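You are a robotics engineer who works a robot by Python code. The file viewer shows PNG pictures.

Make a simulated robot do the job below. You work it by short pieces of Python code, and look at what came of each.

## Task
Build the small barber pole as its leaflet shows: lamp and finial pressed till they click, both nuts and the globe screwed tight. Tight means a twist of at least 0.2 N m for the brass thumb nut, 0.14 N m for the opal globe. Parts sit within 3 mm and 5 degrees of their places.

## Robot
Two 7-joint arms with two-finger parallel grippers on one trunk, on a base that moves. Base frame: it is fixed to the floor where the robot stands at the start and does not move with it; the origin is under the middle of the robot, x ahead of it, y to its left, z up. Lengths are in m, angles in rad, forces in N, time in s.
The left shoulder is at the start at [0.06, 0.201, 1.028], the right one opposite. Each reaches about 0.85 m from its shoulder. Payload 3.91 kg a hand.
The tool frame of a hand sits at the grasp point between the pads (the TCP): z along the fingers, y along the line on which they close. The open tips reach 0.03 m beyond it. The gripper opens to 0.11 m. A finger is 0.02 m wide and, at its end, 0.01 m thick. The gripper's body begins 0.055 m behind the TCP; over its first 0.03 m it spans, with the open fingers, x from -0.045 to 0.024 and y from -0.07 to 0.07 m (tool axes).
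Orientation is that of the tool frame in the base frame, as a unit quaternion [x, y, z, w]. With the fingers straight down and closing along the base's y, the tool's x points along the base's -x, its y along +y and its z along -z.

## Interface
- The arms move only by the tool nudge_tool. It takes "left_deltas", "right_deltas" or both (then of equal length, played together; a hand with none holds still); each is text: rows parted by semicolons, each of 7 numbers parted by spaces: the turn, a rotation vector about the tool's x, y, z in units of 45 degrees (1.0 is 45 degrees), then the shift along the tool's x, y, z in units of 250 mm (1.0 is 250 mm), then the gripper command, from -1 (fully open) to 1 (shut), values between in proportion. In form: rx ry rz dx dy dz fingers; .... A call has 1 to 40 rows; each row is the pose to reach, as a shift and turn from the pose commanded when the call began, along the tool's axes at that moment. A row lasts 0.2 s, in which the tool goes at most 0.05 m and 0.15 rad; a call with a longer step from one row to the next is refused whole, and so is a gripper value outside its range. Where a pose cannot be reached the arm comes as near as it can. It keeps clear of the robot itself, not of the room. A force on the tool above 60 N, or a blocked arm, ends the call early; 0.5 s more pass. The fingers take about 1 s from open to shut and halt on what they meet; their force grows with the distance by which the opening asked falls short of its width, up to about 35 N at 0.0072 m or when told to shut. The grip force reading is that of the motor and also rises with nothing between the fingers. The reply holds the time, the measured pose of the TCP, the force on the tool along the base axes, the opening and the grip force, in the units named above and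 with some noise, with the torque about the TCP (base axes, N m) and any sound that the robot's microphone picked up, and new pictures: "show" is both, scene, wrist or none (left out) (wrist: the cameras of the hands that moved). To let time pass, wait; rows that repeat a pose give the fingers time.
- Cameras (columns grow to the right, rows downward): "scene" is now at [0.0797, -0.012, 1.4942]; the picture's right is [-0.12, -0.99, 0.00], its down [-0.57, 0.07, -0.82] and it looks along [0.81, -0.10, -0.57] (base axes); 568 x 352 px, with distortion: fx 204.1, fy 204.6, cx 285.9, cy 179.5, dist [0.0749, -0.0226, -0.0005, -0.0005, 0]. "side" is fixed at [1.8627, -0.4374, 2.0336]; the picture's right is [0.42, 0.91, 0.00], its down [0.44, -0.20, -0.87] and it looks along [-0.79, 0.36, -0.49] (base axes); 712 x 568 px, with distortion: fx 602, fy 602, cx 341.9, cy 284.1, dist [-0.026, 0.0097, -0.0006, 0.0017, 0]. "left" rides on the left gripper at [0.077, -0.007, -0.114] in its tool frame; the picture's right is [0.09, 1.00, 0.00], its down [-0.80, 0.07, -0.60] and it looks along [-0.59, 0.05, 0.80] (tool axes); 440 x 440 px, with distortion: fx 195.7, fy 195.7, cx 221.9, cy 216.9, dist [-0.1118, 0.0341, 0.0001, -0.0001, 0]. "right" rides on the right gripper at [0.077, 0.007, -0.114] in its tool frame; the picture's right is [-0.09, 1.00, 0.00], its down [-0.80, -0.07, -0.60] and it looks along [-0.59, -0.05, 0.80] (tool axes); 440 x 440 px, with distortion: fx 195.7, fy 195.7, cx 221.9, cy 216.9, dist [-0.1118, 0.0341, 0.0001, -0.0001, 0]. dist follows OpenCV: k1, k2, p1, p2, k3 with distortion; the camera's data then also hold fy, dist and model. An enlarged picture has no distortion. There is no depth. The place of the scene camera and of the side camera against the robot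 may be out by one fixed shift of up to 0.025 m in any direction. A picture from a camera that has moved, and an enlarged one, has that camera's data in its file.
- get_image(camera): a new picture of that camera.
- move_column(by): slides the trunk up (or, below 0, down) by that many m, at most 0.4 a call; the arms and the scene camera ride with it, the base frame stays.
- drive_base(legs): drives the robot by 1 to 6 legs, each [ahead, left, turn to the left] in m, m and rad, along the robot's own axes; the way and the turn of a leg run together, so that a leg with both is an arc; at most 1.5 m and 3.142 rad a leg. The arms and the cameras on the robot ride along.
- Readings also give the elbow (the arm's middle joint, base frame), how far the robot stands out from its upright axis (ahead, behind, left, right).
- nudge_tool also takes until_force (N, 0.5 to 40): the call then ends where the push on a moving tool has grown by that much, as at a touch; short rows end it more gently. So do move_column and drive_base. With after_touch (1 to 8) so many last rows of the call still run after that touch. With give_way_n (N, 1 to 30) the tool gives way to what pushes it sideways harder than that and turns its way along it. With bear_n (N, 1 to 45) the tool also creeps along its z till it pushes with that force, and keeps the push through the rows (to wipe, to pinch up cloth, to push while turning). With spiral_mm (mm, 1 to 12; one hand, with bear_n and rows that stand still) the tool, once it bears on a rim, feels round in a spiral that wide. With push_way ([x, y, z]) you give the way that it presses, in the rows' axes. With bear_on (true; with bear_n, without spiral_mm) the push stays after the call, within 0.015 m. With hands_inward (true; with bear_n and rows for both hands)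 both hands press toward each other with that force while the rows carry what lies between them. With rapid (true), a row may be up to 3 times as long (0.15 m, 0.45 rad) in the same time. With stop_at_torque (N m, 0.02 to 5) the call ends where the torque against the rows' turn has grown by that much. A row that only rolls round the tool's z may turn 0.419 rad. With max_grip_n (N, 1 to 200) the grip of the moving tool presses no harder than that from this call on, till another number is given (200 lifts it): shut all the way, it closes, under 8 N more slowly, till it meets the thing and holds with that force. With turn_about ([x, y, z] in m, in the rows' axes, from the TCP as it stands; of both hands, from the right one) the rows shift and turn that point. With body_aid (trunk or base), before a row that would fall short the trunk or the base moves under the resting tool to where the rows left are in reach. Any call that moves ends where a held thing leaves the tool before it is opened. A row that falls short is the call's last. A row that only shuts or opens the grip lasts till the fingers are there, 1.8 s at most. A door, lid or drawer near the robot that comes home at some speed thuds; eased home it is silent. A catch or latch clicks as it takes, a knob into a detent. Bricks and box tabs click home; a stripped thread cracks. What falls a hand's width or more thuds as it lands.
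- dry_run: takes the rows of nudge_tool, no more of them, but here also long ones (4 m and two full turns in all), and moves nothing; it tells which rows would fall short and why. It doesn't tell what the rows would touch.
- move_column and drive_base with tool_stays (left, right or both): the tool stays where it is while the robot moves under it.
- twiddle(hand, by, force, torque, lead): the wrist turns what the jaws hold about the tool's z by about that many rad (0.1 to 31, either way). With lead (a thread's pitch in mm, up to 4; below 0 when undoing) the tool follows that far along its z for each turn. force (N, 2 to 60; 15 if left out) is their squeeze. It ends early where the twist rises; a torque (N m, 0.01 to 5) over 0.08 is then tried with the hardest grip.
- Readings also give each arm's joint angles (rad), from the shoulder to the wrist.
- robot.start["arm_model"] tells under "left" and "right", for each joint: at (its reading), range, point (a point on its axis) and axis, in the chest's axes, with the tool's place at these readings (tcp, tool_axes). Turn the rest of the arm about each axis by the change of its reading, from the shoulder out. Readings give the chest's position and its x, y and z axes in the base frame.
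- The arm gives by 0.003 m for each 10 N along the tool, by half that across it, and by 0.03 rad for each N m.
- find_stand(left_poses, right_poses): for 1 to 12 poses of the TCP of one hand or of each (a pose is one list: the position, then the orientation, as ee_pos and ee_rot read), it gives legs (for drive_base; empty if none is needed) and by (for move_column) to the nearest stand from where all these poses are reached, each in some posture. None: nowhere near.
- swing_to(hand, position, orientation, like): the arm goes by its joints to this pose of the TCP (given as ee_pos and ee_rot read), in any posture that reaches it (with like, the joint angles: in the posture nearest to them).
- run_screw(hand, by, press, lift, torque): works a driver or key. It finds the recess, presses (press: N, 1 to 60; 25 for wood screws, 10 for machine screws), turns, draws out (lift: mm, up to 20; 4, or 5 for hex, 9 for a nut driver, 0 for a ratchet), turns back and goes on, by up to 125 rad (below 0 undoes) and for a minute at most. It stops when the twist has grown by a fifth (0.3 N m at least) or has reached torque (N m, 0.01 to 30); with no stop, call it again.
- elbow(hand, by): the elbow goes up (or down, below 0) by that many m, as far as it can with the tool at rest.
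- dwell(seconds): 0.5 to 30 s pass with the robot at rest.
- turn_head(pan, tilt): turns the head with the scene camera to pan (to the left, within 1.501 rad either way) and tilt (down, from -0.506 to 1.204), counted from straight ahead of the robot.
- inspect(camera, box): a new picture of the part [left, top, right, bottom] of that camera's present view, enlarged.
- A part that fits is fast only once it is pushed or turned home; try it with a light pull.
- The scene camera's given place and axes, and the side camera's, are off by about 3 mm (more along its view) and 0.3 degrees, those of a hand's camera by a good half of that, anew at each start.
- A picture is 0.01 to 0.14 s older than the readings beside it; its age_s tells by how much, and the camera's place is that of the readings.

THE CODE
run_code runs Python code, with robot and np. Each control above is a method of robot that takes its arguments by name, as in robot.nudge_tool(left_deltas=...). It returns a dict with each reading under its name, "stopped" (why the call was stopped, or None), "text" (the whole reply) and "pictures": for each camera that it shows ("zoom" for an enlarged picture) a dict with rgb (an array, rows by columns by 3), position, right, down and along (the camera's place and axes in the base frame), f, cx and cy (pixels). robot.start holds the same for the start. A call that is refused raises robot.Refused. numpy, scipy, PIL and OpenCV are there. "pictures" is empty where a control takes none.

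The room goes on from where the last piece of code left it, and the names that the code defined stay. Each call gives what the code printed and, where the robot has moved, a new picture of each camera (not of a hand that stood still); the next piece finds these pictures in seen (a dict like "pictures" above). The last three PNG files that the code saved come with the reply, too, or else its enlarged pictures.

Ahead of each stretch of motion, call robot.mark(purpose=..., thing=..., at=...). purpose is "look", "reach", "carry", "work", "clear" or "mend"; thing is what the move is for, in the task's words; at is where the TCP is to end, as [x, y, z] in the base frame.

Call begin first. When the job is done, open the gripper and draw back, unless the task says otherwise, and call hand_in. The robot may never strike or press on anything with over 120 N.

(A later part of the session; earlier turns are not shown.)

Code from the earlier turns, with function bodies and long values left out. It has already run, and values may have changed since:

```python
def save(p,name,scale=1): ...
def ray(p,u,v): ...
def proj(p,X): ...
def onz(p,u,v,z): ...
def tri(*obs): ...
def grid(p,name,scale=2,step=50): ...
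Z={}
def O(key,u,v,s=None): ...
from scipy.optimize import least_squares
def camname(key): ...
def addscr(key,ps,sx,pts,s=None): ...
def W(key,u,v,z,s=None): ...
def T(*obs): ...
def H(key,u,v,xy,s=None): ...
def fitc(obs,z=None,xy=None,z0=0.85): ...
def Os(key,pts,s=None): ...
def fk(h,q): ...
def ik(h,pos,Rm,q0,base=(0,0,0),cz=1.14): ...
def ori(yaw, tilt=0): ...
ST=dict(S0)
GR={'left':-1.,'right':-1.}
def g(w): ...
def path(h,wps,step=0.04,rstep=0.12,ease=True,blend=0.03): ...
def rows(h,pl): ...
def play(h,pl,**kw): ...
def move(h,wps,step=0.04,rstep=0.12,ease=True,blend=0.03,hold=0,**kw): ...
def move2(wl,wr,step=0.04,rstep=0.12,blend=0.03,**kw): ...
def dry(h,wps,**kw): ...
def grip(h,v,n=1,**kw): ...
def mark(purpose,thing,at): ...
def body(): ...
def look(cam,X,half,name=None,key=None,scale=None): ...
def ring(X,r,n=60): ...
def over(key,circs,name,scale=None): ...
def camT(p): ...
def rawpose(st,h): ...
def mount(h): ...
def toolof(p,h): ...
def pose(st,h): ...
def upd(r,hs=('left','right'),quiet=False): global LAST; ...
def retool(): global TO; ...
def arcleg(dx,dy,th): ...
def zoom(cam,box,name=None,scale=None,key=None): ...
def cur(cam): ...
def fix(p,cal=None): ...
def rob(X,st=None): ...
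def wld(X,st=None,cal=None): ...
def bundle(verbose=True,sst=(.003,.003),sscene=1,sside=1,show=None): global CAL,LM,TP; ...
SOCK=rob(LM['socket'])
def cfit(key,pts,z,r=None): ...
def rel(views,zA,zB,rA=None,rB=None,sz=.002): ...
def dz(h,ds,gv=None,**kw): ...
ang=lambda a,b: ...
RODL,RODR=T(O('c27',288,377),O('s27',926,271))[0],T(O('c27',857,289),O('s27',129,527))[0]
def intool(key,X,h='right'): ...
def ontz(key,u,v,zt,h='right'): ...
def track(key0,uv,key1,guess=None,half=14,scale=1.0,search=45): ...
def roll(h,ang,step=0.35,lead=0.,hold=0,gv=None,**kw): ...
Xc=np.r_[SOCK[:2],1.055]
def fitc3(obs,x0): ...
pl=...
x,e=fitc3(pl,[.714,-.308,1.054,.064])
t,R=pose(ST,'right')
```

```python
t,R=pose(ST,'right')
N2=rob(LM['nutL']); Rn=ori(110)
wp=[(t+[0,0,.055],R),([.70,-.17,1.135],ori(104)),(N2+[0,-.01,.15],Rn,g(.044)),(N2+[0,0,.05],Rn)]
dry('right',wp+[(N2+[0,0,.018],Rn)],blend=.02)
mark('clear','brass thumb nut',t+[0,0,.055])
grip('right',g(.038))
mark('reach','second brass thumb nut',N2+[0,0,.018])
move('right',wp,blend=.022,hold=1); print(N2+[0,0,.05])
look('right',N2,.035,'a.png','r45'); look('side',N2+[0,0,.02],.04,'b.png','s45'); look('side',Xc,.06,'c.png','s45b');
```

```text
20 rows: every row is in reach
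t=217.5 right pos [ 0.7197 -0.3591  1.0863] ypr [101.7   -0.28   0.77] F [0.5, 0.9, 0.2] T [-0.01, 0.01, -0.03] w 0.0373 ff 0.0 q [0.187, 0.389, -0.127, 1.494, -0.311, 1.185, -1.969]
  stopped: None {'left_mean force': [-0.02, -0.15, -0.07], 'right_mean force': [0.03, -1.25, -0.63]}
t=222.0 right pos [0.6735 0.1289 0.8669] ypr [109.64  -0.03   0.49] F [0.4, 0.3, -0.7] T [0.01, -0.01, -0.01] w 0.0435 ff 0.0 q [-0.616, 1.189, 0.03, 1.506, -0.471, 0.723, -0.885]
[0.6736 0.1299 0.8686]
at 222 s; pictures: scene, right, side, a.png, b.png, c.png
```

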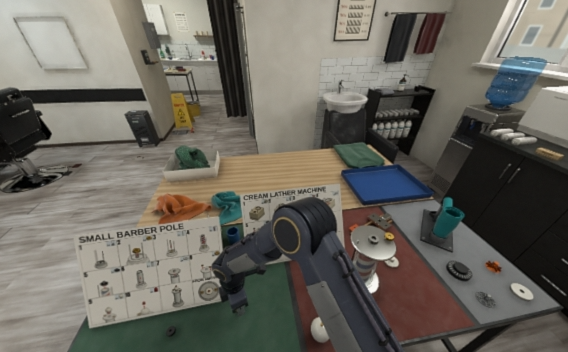

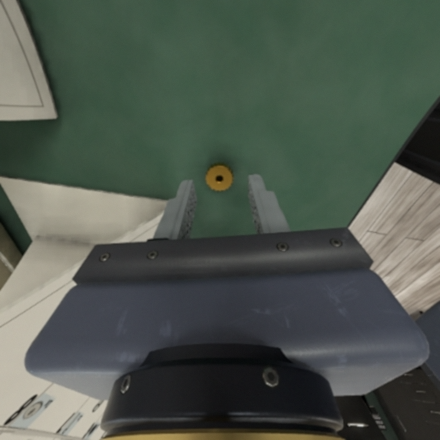

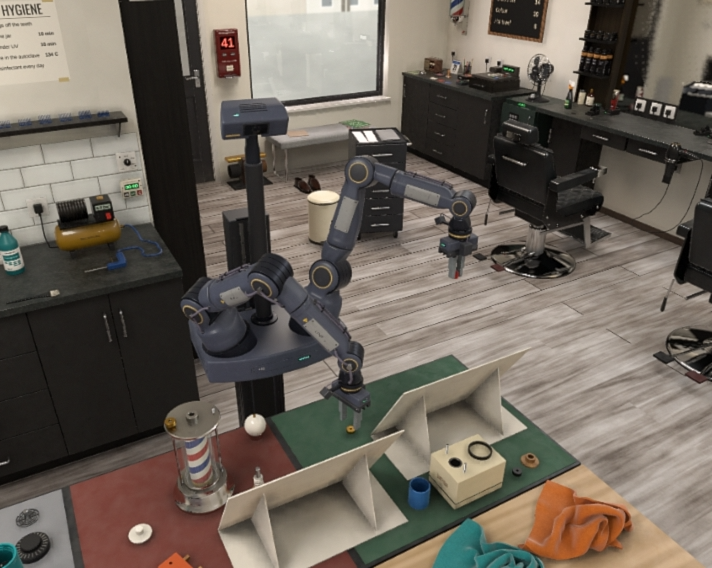

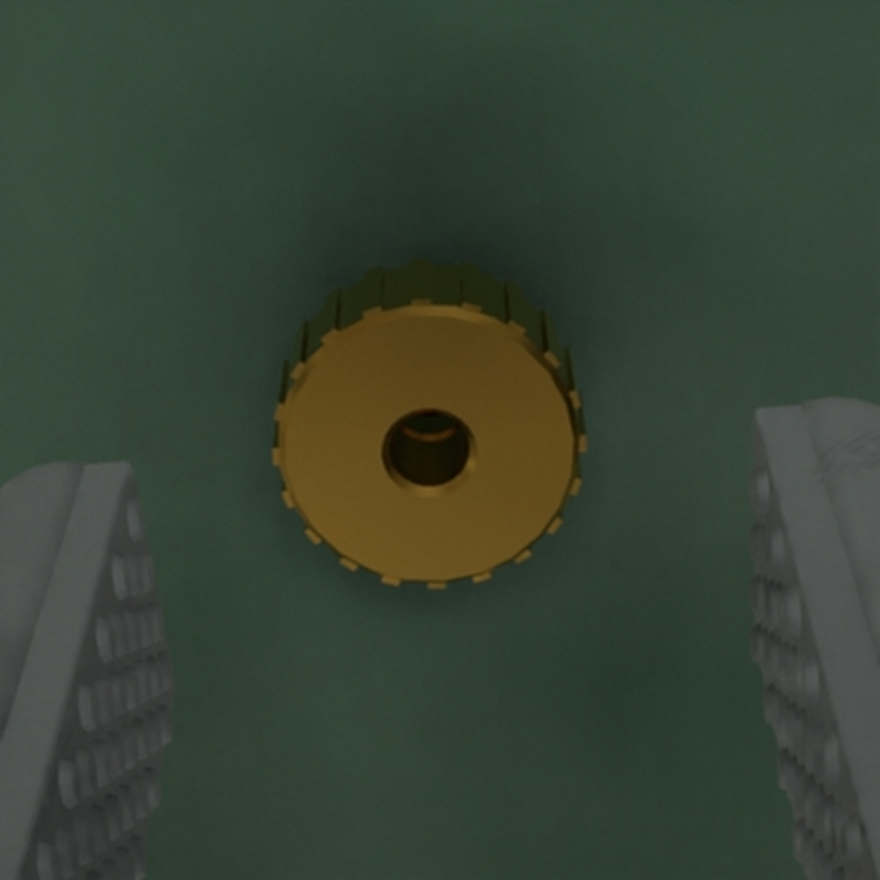

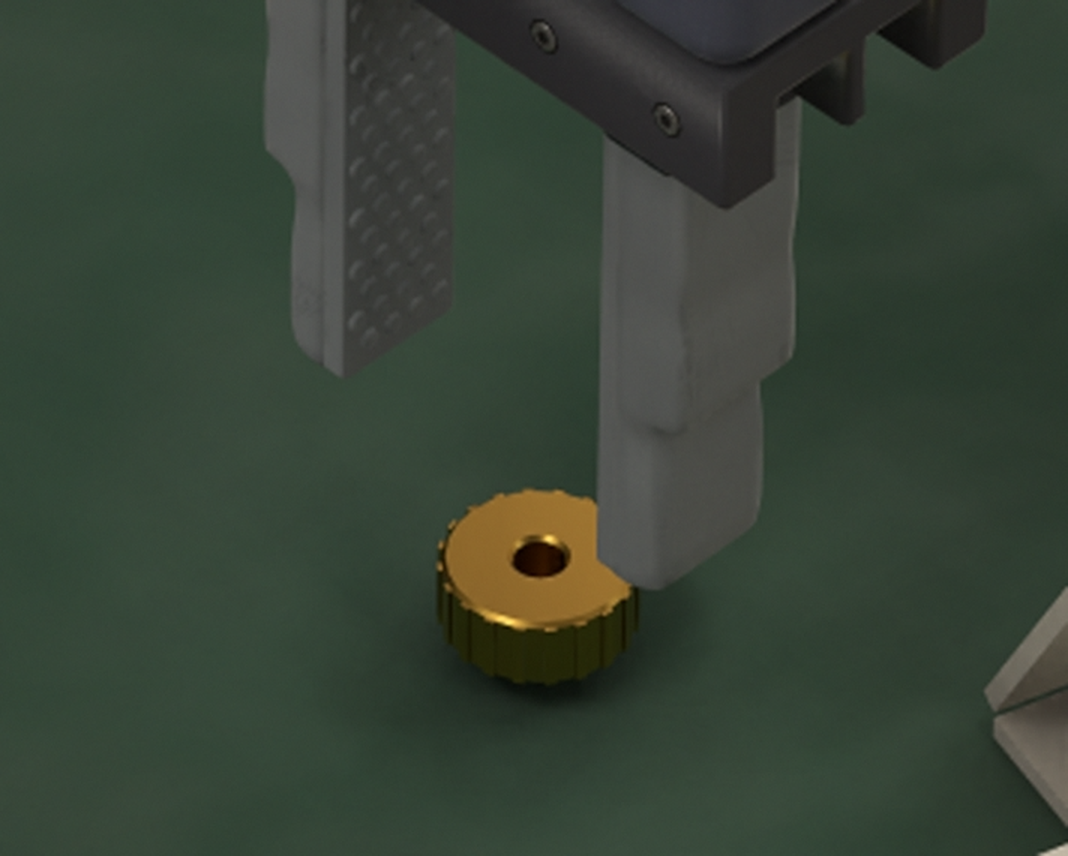

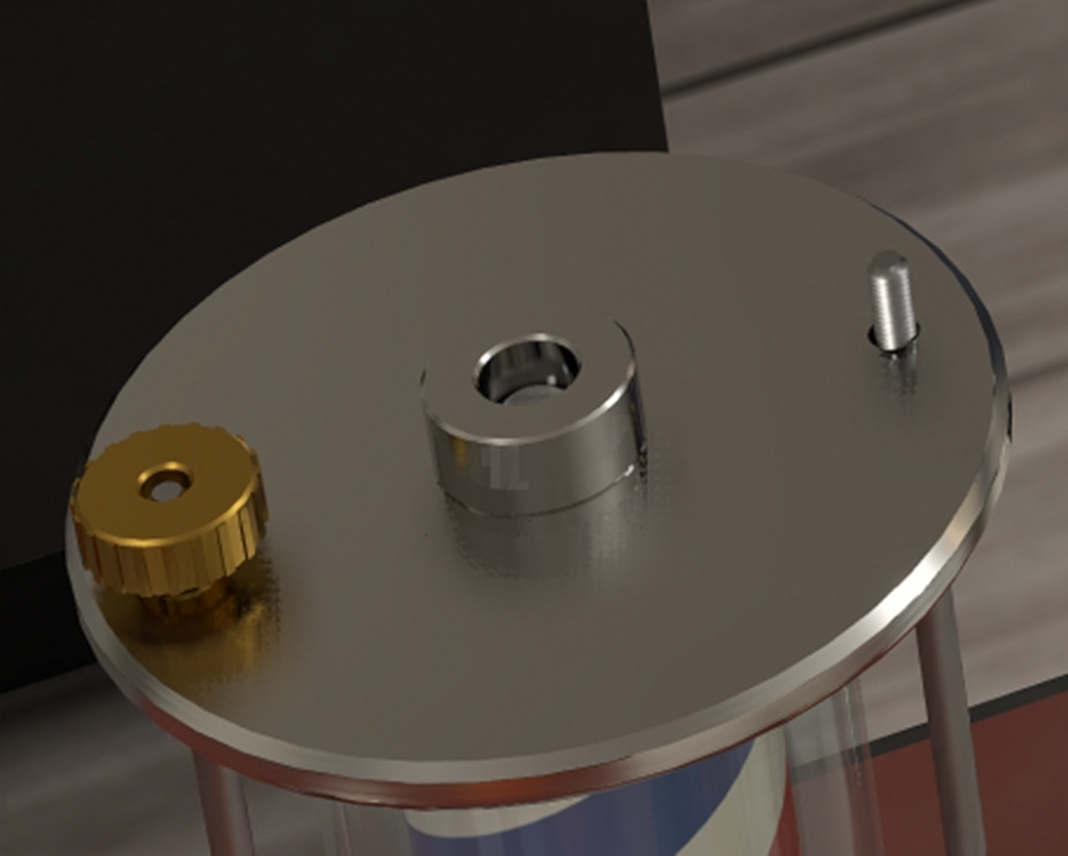

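```python
def nutin(key,pts,r0=0.01305):
    z=.8186
    for i in range(4):
        c,e=fitc(Os(key,pts),z=z); o=fix(Z[key])['position']; z=o[2]-(o[2]-z)*r0/c[3]
    c,e=fitc(Os(key,pts),z=z); return intool(key,c[:3]),c,e
nt=[(272,457),(275,411),(292,369),(325,333),(370,308),(421,299),(473,304),(521,323),(557,355),(580,398),(587,443),(581,488),(561,529),(526,561),(484,582),(437,589),(389,585),(345,568),(309,540),(283,502)]
e,c,_=nutin('r45',nt); print(e,c,_)
t,R=pose(ST,'right'); Nn=t+R@(e+[.0005,0,0]); Rn=ori(110)
mark('reach','second brass thumb nut',Nn+[0,0,.0185])
move('right',[(Nn+[0,0,.04],Rn),(Nn+[0,0,.0182],Rn,g(.038))],step=.012,blend=.003,hold=1)
look('right',N2,.035,'a.png','r46');
```

```text
[-0.0015 -0.0019  0.0496] [0.6744 0.1313 0.8172 0.013 ] 0.07
t=223.2 right pos [0.6728 0.1297 0.8356] ypr [110.06  -0.    -0.24] F [0.3, 0.1, 0.0] T [0.04, -0.02, 0.01] w 0.0375 ff 0.0 q [-0.625, 1.258, -0.01, 1.491, -0.463, 0.649, -0.895]
at 223 s; pictures: scene, right, side, a.png
```

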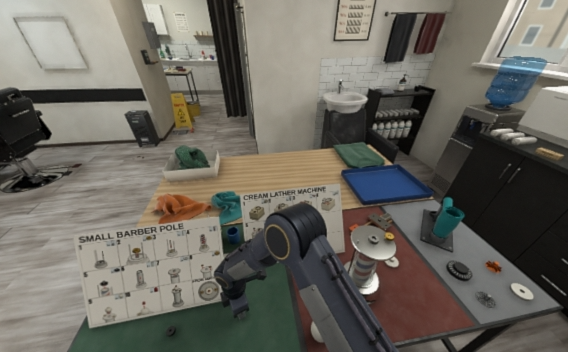

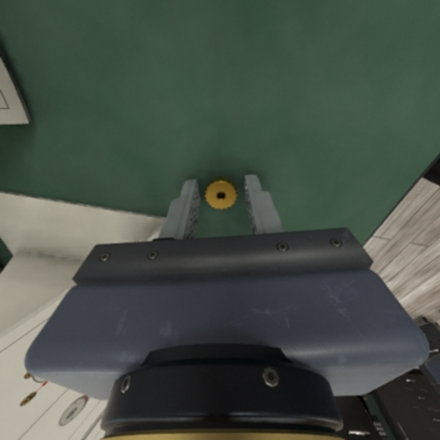

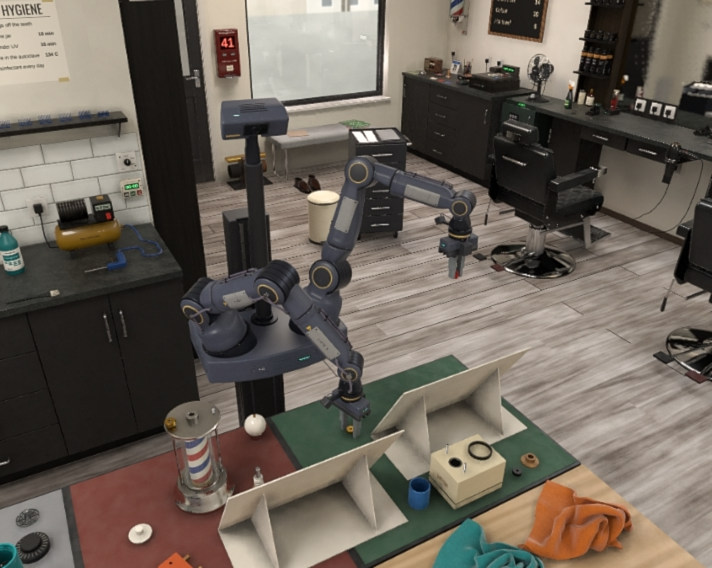

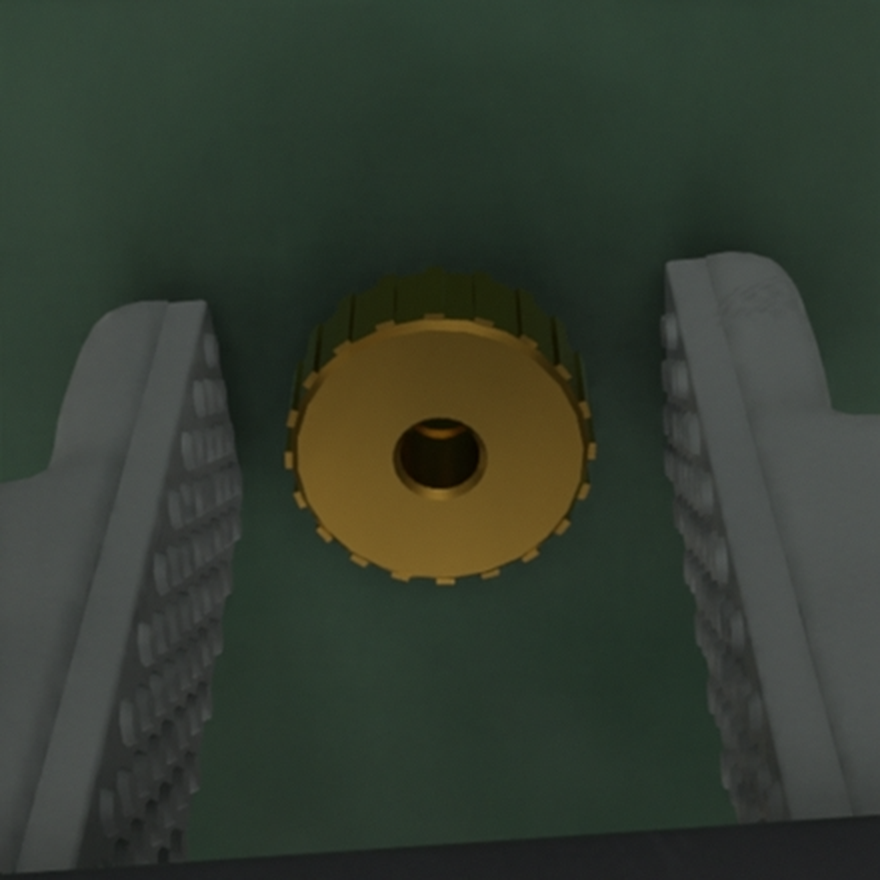

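```python
nt=[(284,461),(287,417),(305,376),(338,344),(384,321),(435,313),(487,318),(534,338),(570,370),(591,409),(597,451),(589,493),(569,529),(536,559),(492,579),(446,585),(399,581),(355,565),(319,537),(294,501)]
e,c,_=nutin('r46',nt); print(e,c,_)
ex=float(np.clip(e[0]+.0005,-.002,.002))
r=robot.nudge_tool(right_deltas=f'0 0 0 {ex/.25:.5f} 0 0 {GR["right"]:.4f}; 0 0 0 {ex/.25:.5f} 0 0 1',max_grip_n=25); GR['right']=1; upd(r,['right'])
t,R=pose(ST,'right')
Rr=ori(142); Pp=np.r_[RODL[:2],RODL[2]+.004+.033]
wp=[(t+[0,0,.12],R),([.695,-.10,1.13],ori(135)),(np.r_[Pp[:2],1.135],Rr),(Pp,Rr)]
if .021<ST['right_gripper_width']<.028:
    mark('carry','second brass thumb nut',Pp-[0,0,.014])
    move('right',wp,step=.035,blend=.022,hold=2); print(Pp)
    X=RODL+[0,0,.008]
    look('scene',X,.03,'a.png','c47'); look('right',X,.035,'b.png','r47'); look('side',X,.03,'c.png','s47');
```

```text
[-0.001  -0.0004  0.0179] [0.673  0.1313 0.8178 0.013 ] 0.06
t=224.7 right pos [0.6747 0.1312 0.8377] ypr [110.15   0.09   0.03] F [1.3, -0.8, 2.5] T [0.02, -0.01, 0.0] w 0.023 ff 20.9 q [-0.627, 1.262, -0.009, 1.482, -0.461, 0.658, -0.895]
t=229.0 right pos [ 0.709  -0.2565  1.0996] ypr [142.25   0.04  -0.3 ] F [0.1, -0.3, -0.4] T [0.0, 0.01, -0.02] w 0.023 ff 20.7 q [0.112, 0.332, 0.086, 1.649, -0.407, 1.176, -2.353]
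  stopped: None {'left_mean force': [-0.18, -0.2, -0.12], 'right_mean force': [0.17, -0.1, -0.51]}
[ 0.7112 -0.2558  1.1015]
at 229 s; pictures: scene, right, side, a.png, b.png, c.png
```

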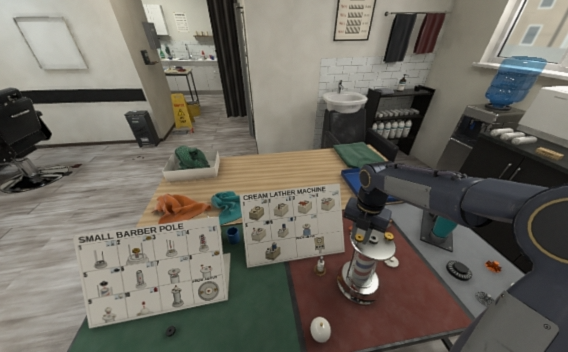

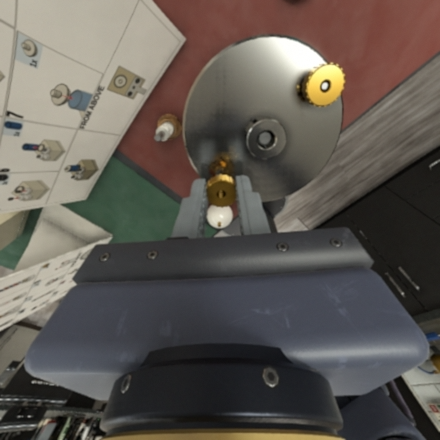

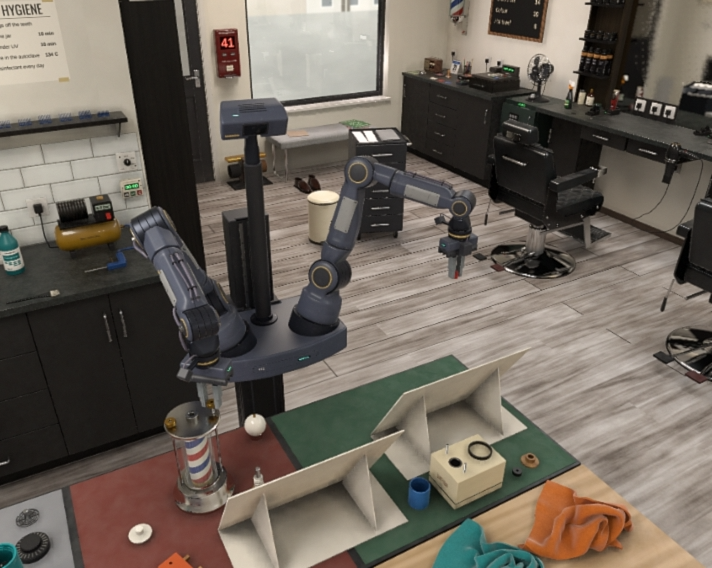

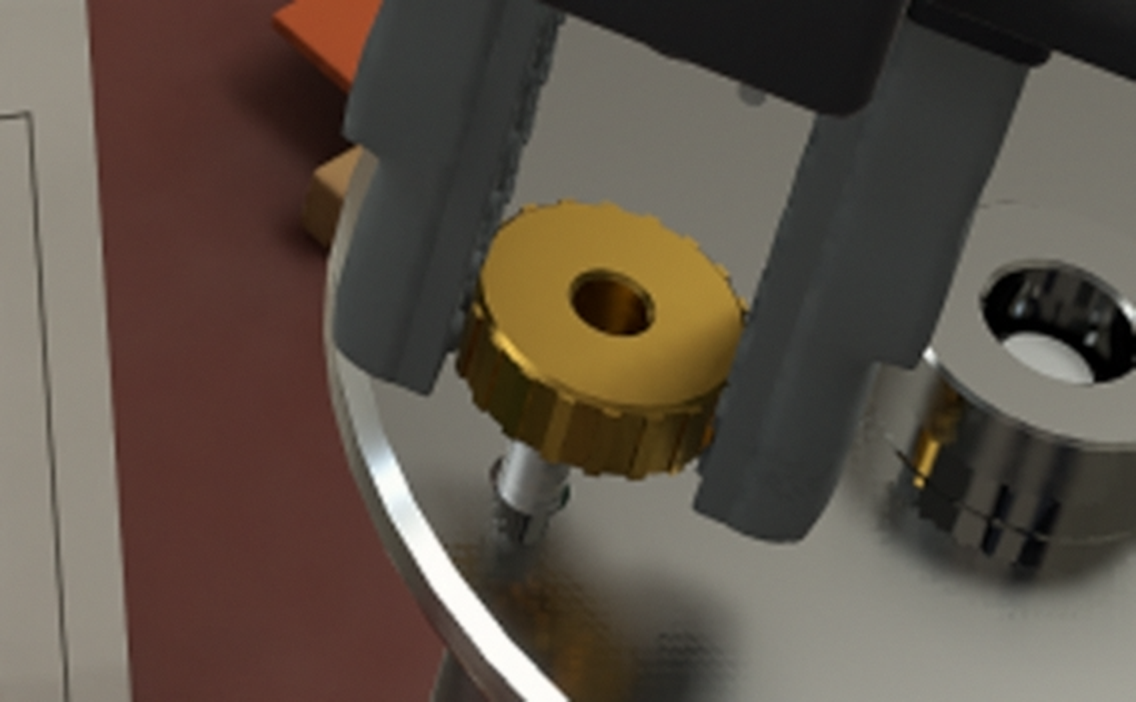

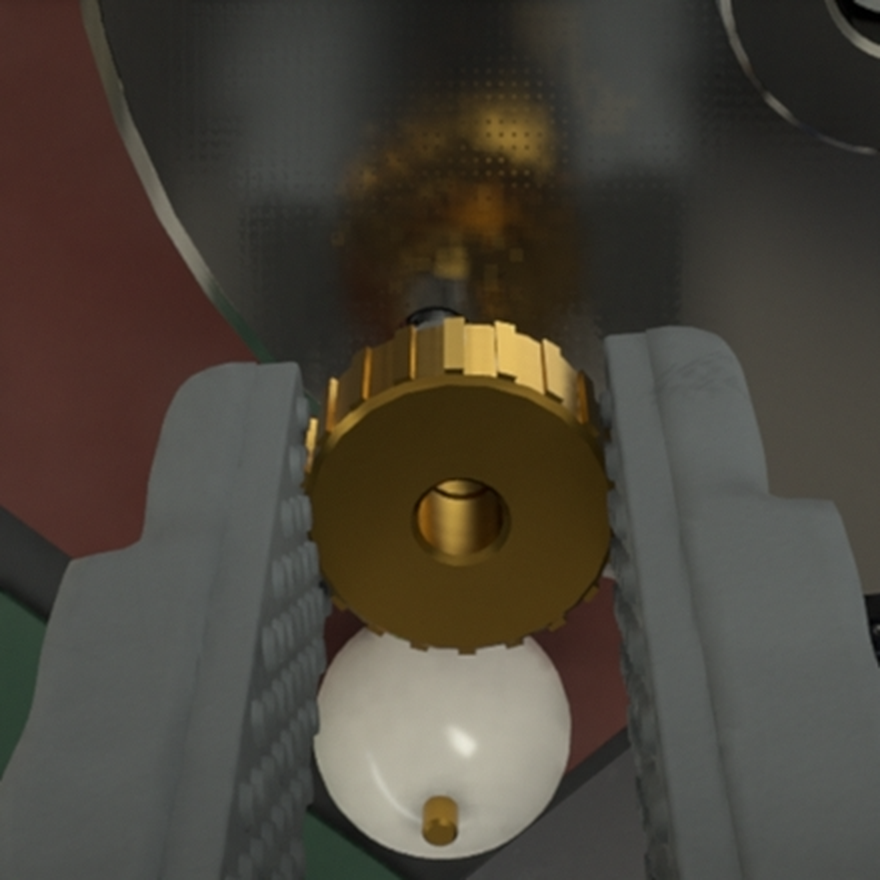

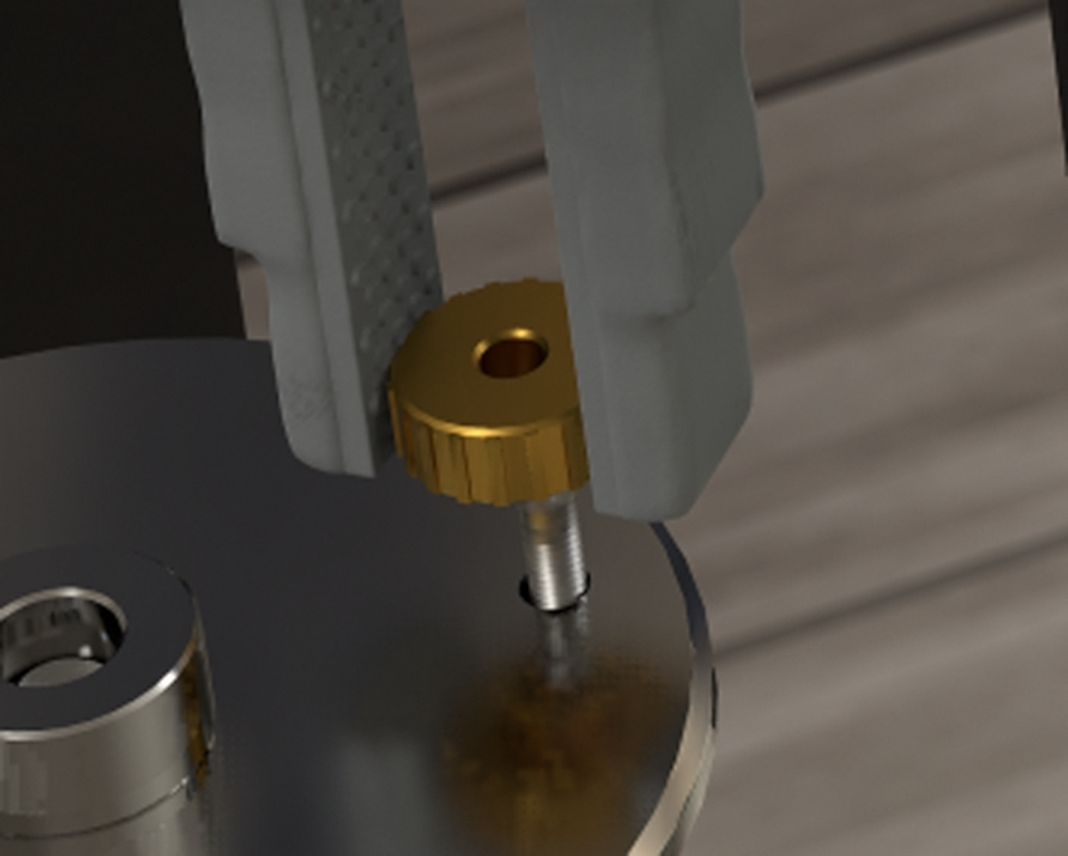

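```python
NT=T(O('c47',612.5,302),O('s47',511,353)); print(NT,(NT[0]-RODL)*1000)
print('rodL now',T(O('c44',316,353),O('s45b',889,260)))
d=NT[0]-RODL; t,R=pose(ST,'right'); z0=t[2]; nz=NT[0][2]-t[2]
if np.linalg.norm(d[:2])<.005:
    move('right',[(t+[-d[0],-d[1],0],R),(t+[-d[0],-d[1],-.014],R)],step=.0016,ease=False,blend=0,until_force=3)
    t1=pose(ST,'right')[0]; print('down',z0-t1[2],'nut top z',t1[2]+nz,'aim',t[:2]-d[:2])
    look('scene',X,.03,'a.png','c48'); look('side',X,.03,'c.png','s48');
```

```text
(array([ 0.7093, -0.2574,  1.0818]), array([0.0001, 0.0001])) [-1.8534 -1.5618 17.3029]
rodL now (array([ 0.7111, -0.2558,  1.0646]), array([0.0001, 0.0001]))
t=231.7 right pos [ 0.7112 -0.256   1.0894] ypr [142.06   0.08  -0.14] F [-0.8, -1.9, -1.8] T [-0.08, 0.0, 0.03] w 0.023 ff 20.5 q [0.113, 0.349, 0.084, 1.662, -0.415, 1.148, -2.34]
  stopped: stopped in row 11 (right hand): the force on the tool changed by as much as was asked; the commanded pose now lies on the row's line, as far along as the tool got {'stopped in row 11 (right hand)': "the force on the tool changed by as much as was asked; the commanded pose now lies on the row's line, as far along as the tool got"}
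down 0.010181018169309164 nut top z 1.071575013966083 aim [ 0.7108 -0.2549]
at 232 s; pictures: scene, right, side, a.png, c.png
```

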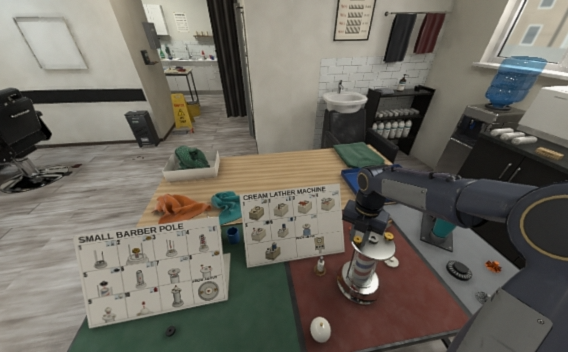

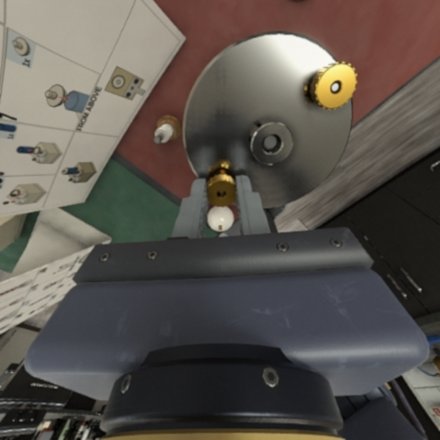

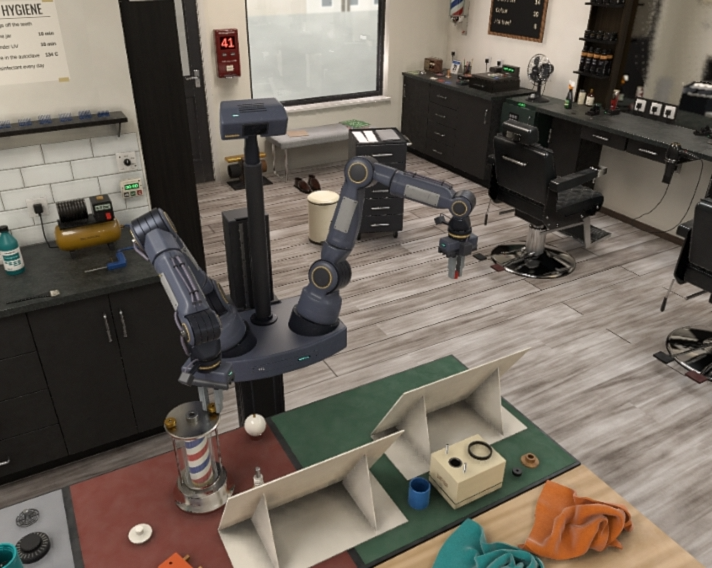

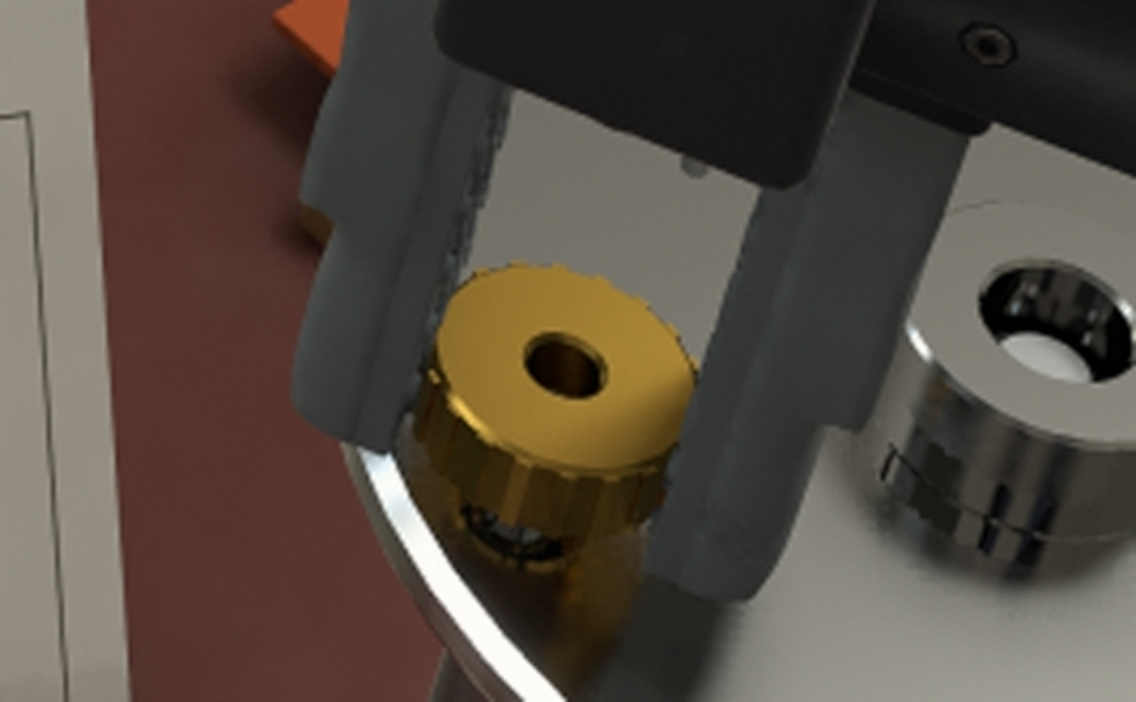

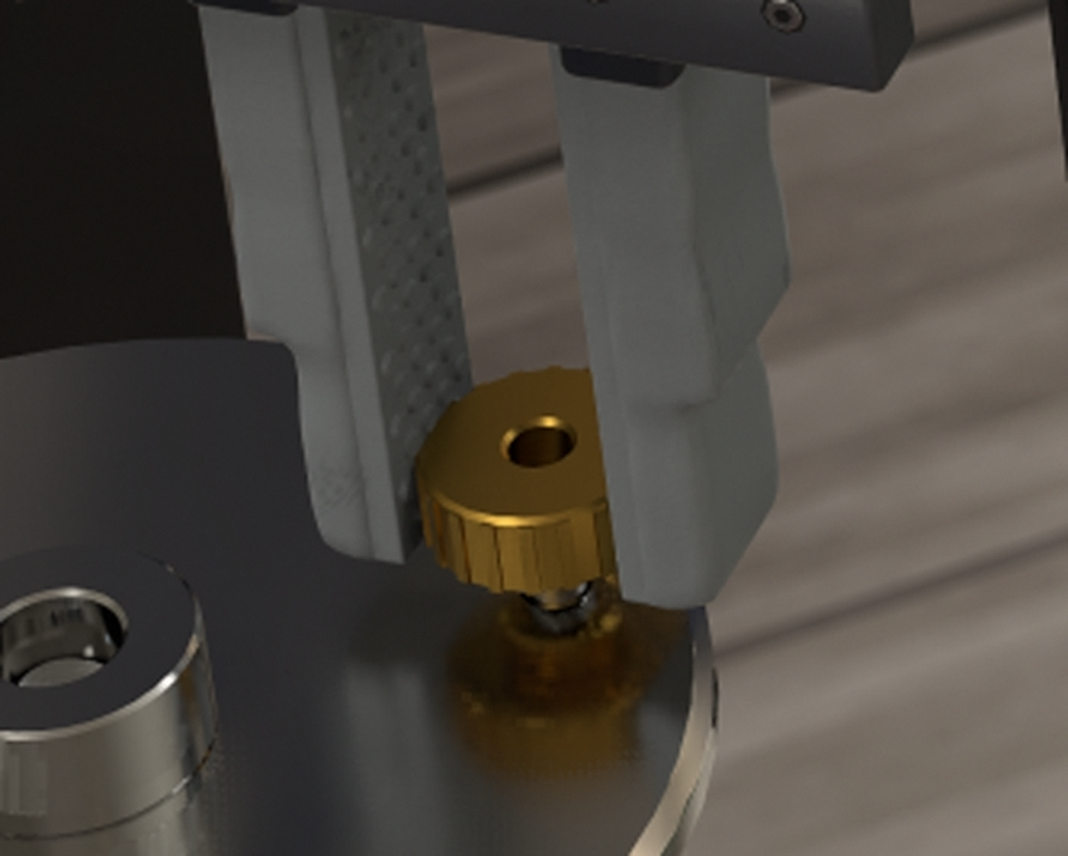

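```python
print(T(O('c48',566,366),O('s48',538,442)))
t,R=pose(ST,'right'); z0=t[2]
mark('work','second brass thumb nut',t-[0,0,.0045])
roll('right',3.6,step=.35,hold=1,bear_n=2,stop_at_torque=.15)
if not LAST['stopped']:
    r=robot.twiddle(hand='right',by=26,force=15,torque=0.27,lead=1.0); upd(r,['right']); print(r['text'][-300:]); GR['right']=g(ST['right_gripper_width'])
print('down',z0-pose(ST,'right')[0][2])
look('scene',Xc,.065,'a.png','c49'); look('right',X,.035,'b.png','r49'); look('side',Xc,.06,'c.png','s49');
```

```text
(array([ 0.711 , -0.2561,  1.0705]), array([0.0001, 0.0001]))
t=234.5 right pos [ 0.7116 -0.2572  1.0874] ypr [-64.62  -0.31   0.08] F [-1.2, -3.2, 1.6] T [-0.16, -0.01, 0.04] w 0.0227 ff 18.6 q [-0.347, 0.391, -0.517, 1.662, -0.182, 1.093, 1.075]
t=302.2 right pos [ 0.7127 -0.2557  1.0863] ypr [-53.24   0.53  -0.27] F [-0.5, -0.7, 0.7] T [0.04, -0.03, -0.02] w 0.036 ff 0.1 q [-0.515, 0.452, -0.766, 1.656, -0.037, 1.091, 0.757]
  stopped: the twist at the wrist rose to the torque asked for {'left_mean force': [-0.04, 0.06, -0.05], 'right_mean force': [0.12, 0.61, -0.49], 'fingers rolled': 22.689, 'strokes': 11}
, 0.0]
stands out: [0.52, 0.287, 0.577, 0.335]
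chest position: [0.2538, 0.0269, 1.1263]
chest axes: [[1.0, -0.0008, -0.0013], [0.0008, 1.0, -0.0005], [0.0013, 0.0005, 1.0]]
head pan, tilt: [-0.119, 0.609]
fingers rolled: 22.689
strokes: 11
stopped: the twist at the wrist rose to the torque asked for
down 0.003103966767373123
at 302 s; pictures: scene, right, side, a.png, b.png, c.png
```

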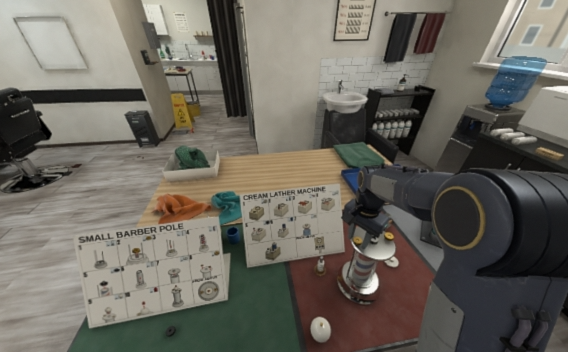

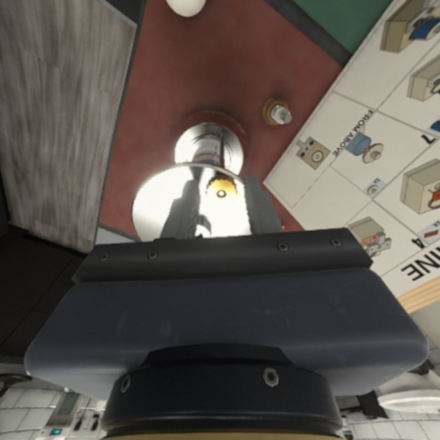

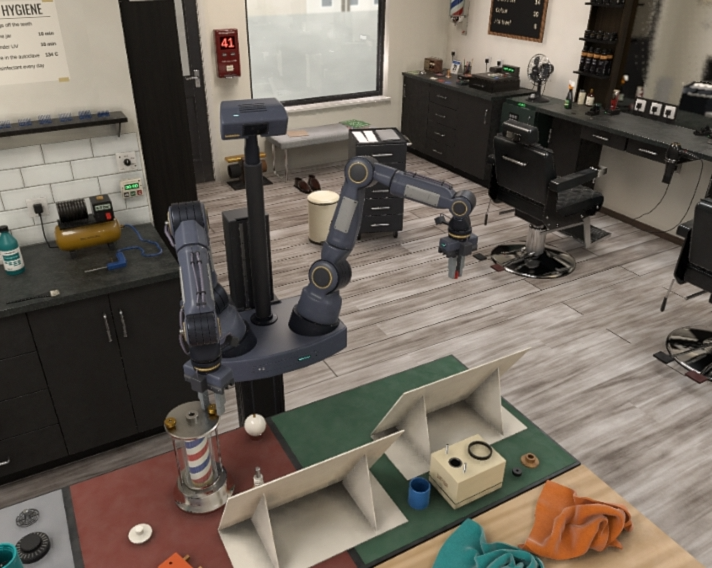

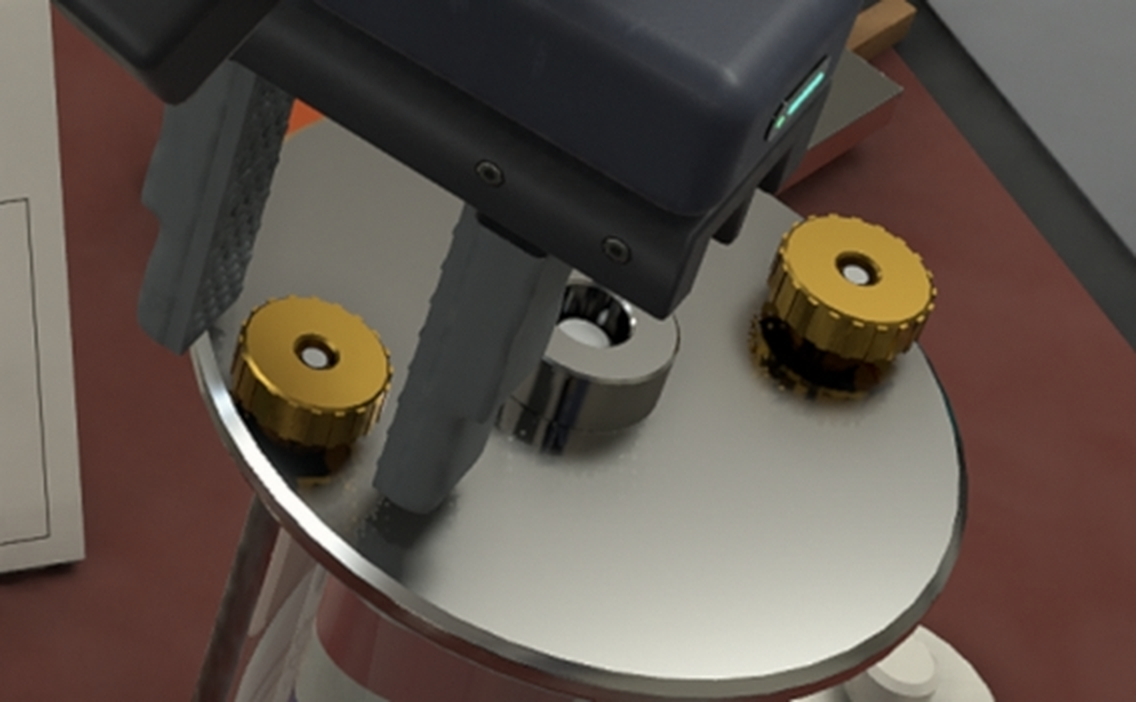

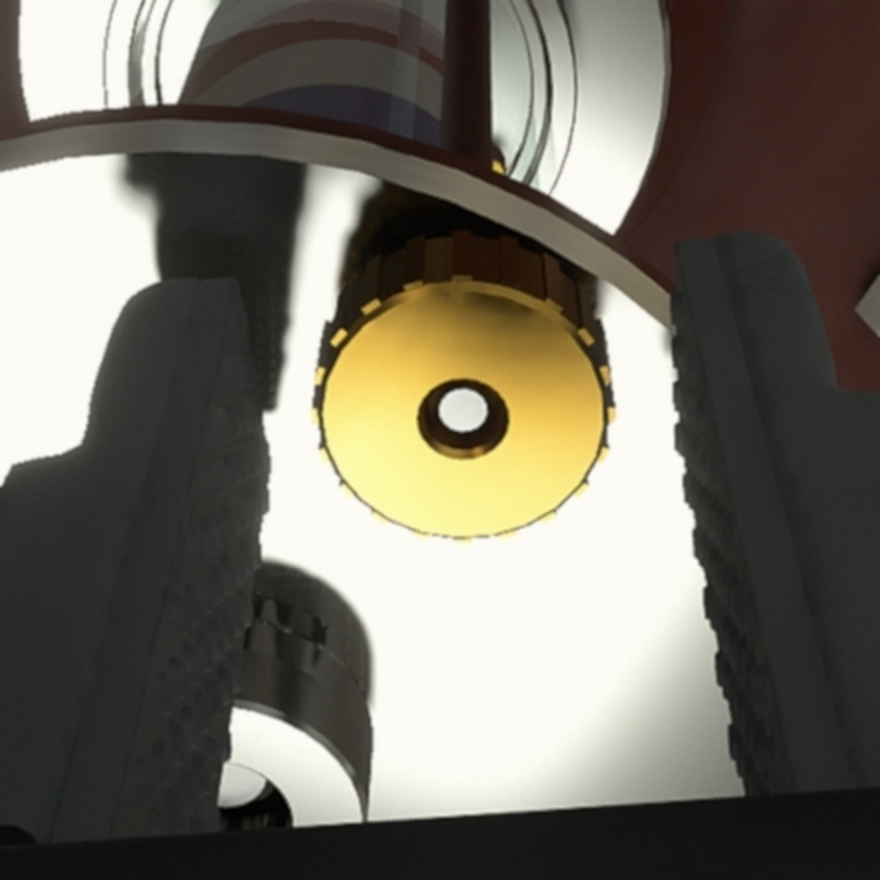

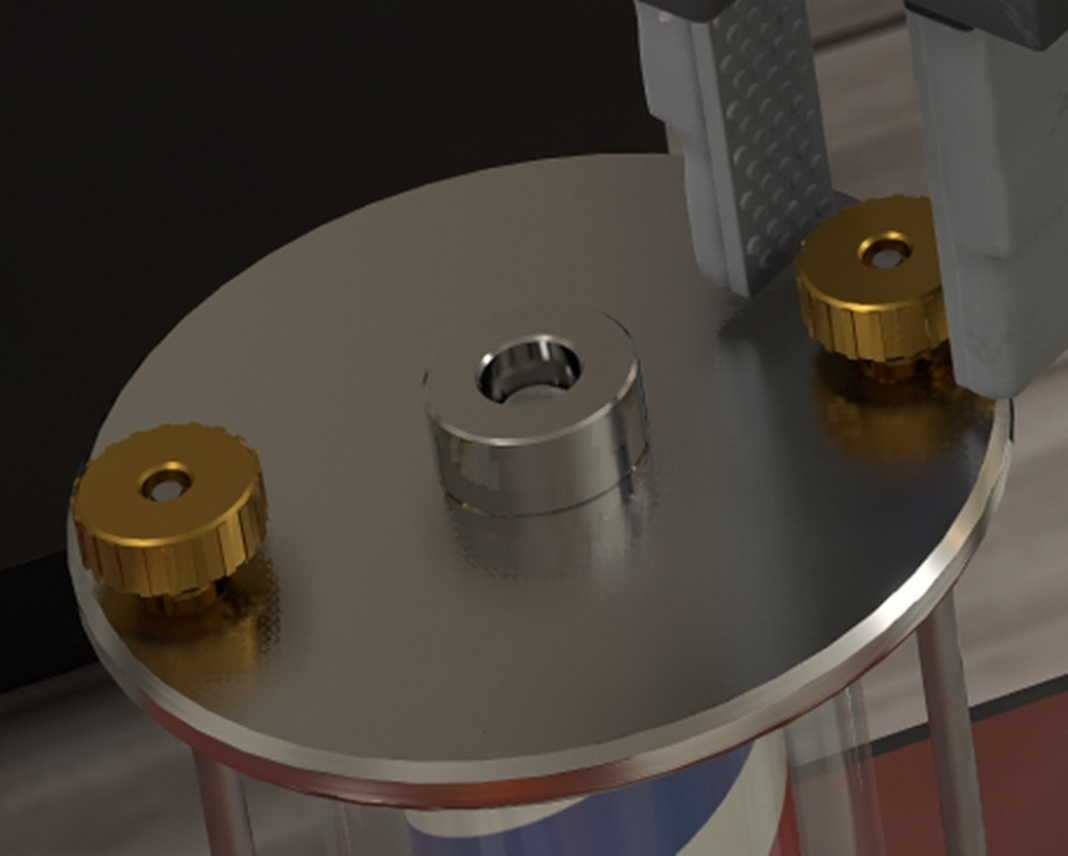

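```python
t,R=pose(ST,'right')
Rr=ori(30); P1=np.array([.7178,-.3593,1.0858])
mark('reach','brass thumb nut',P1)
move('right',[(t+[0,0,.034],ori(-45),g(.04)),(P1+[0,0,.034],Rr),(P1,Rr)],step=.014,rstep=.135,blend=.007,hold=1); print(P1)
X=RODR+[0,0,.003]
look('right',X,.035,'b.png','r50'); look('side',X,.03,'c.png','s50');
```

```text
t=306.5 right pos [ 0.7179 -0.3588  1.084 ] ypr [30.02 -0.12  0.18] F [0.1, 0.0, -0.1] T [-0.01, -0.01, 0.02] w 0.0402 ff 0.0 q [-0.073, 0.412, -0.492, 1.511, -0.143, 1.138, -0.843]
[ 0.7178 -0.3593  1.0858]
at 306 s; pictures: scene, right, side, b.png, c.png
```

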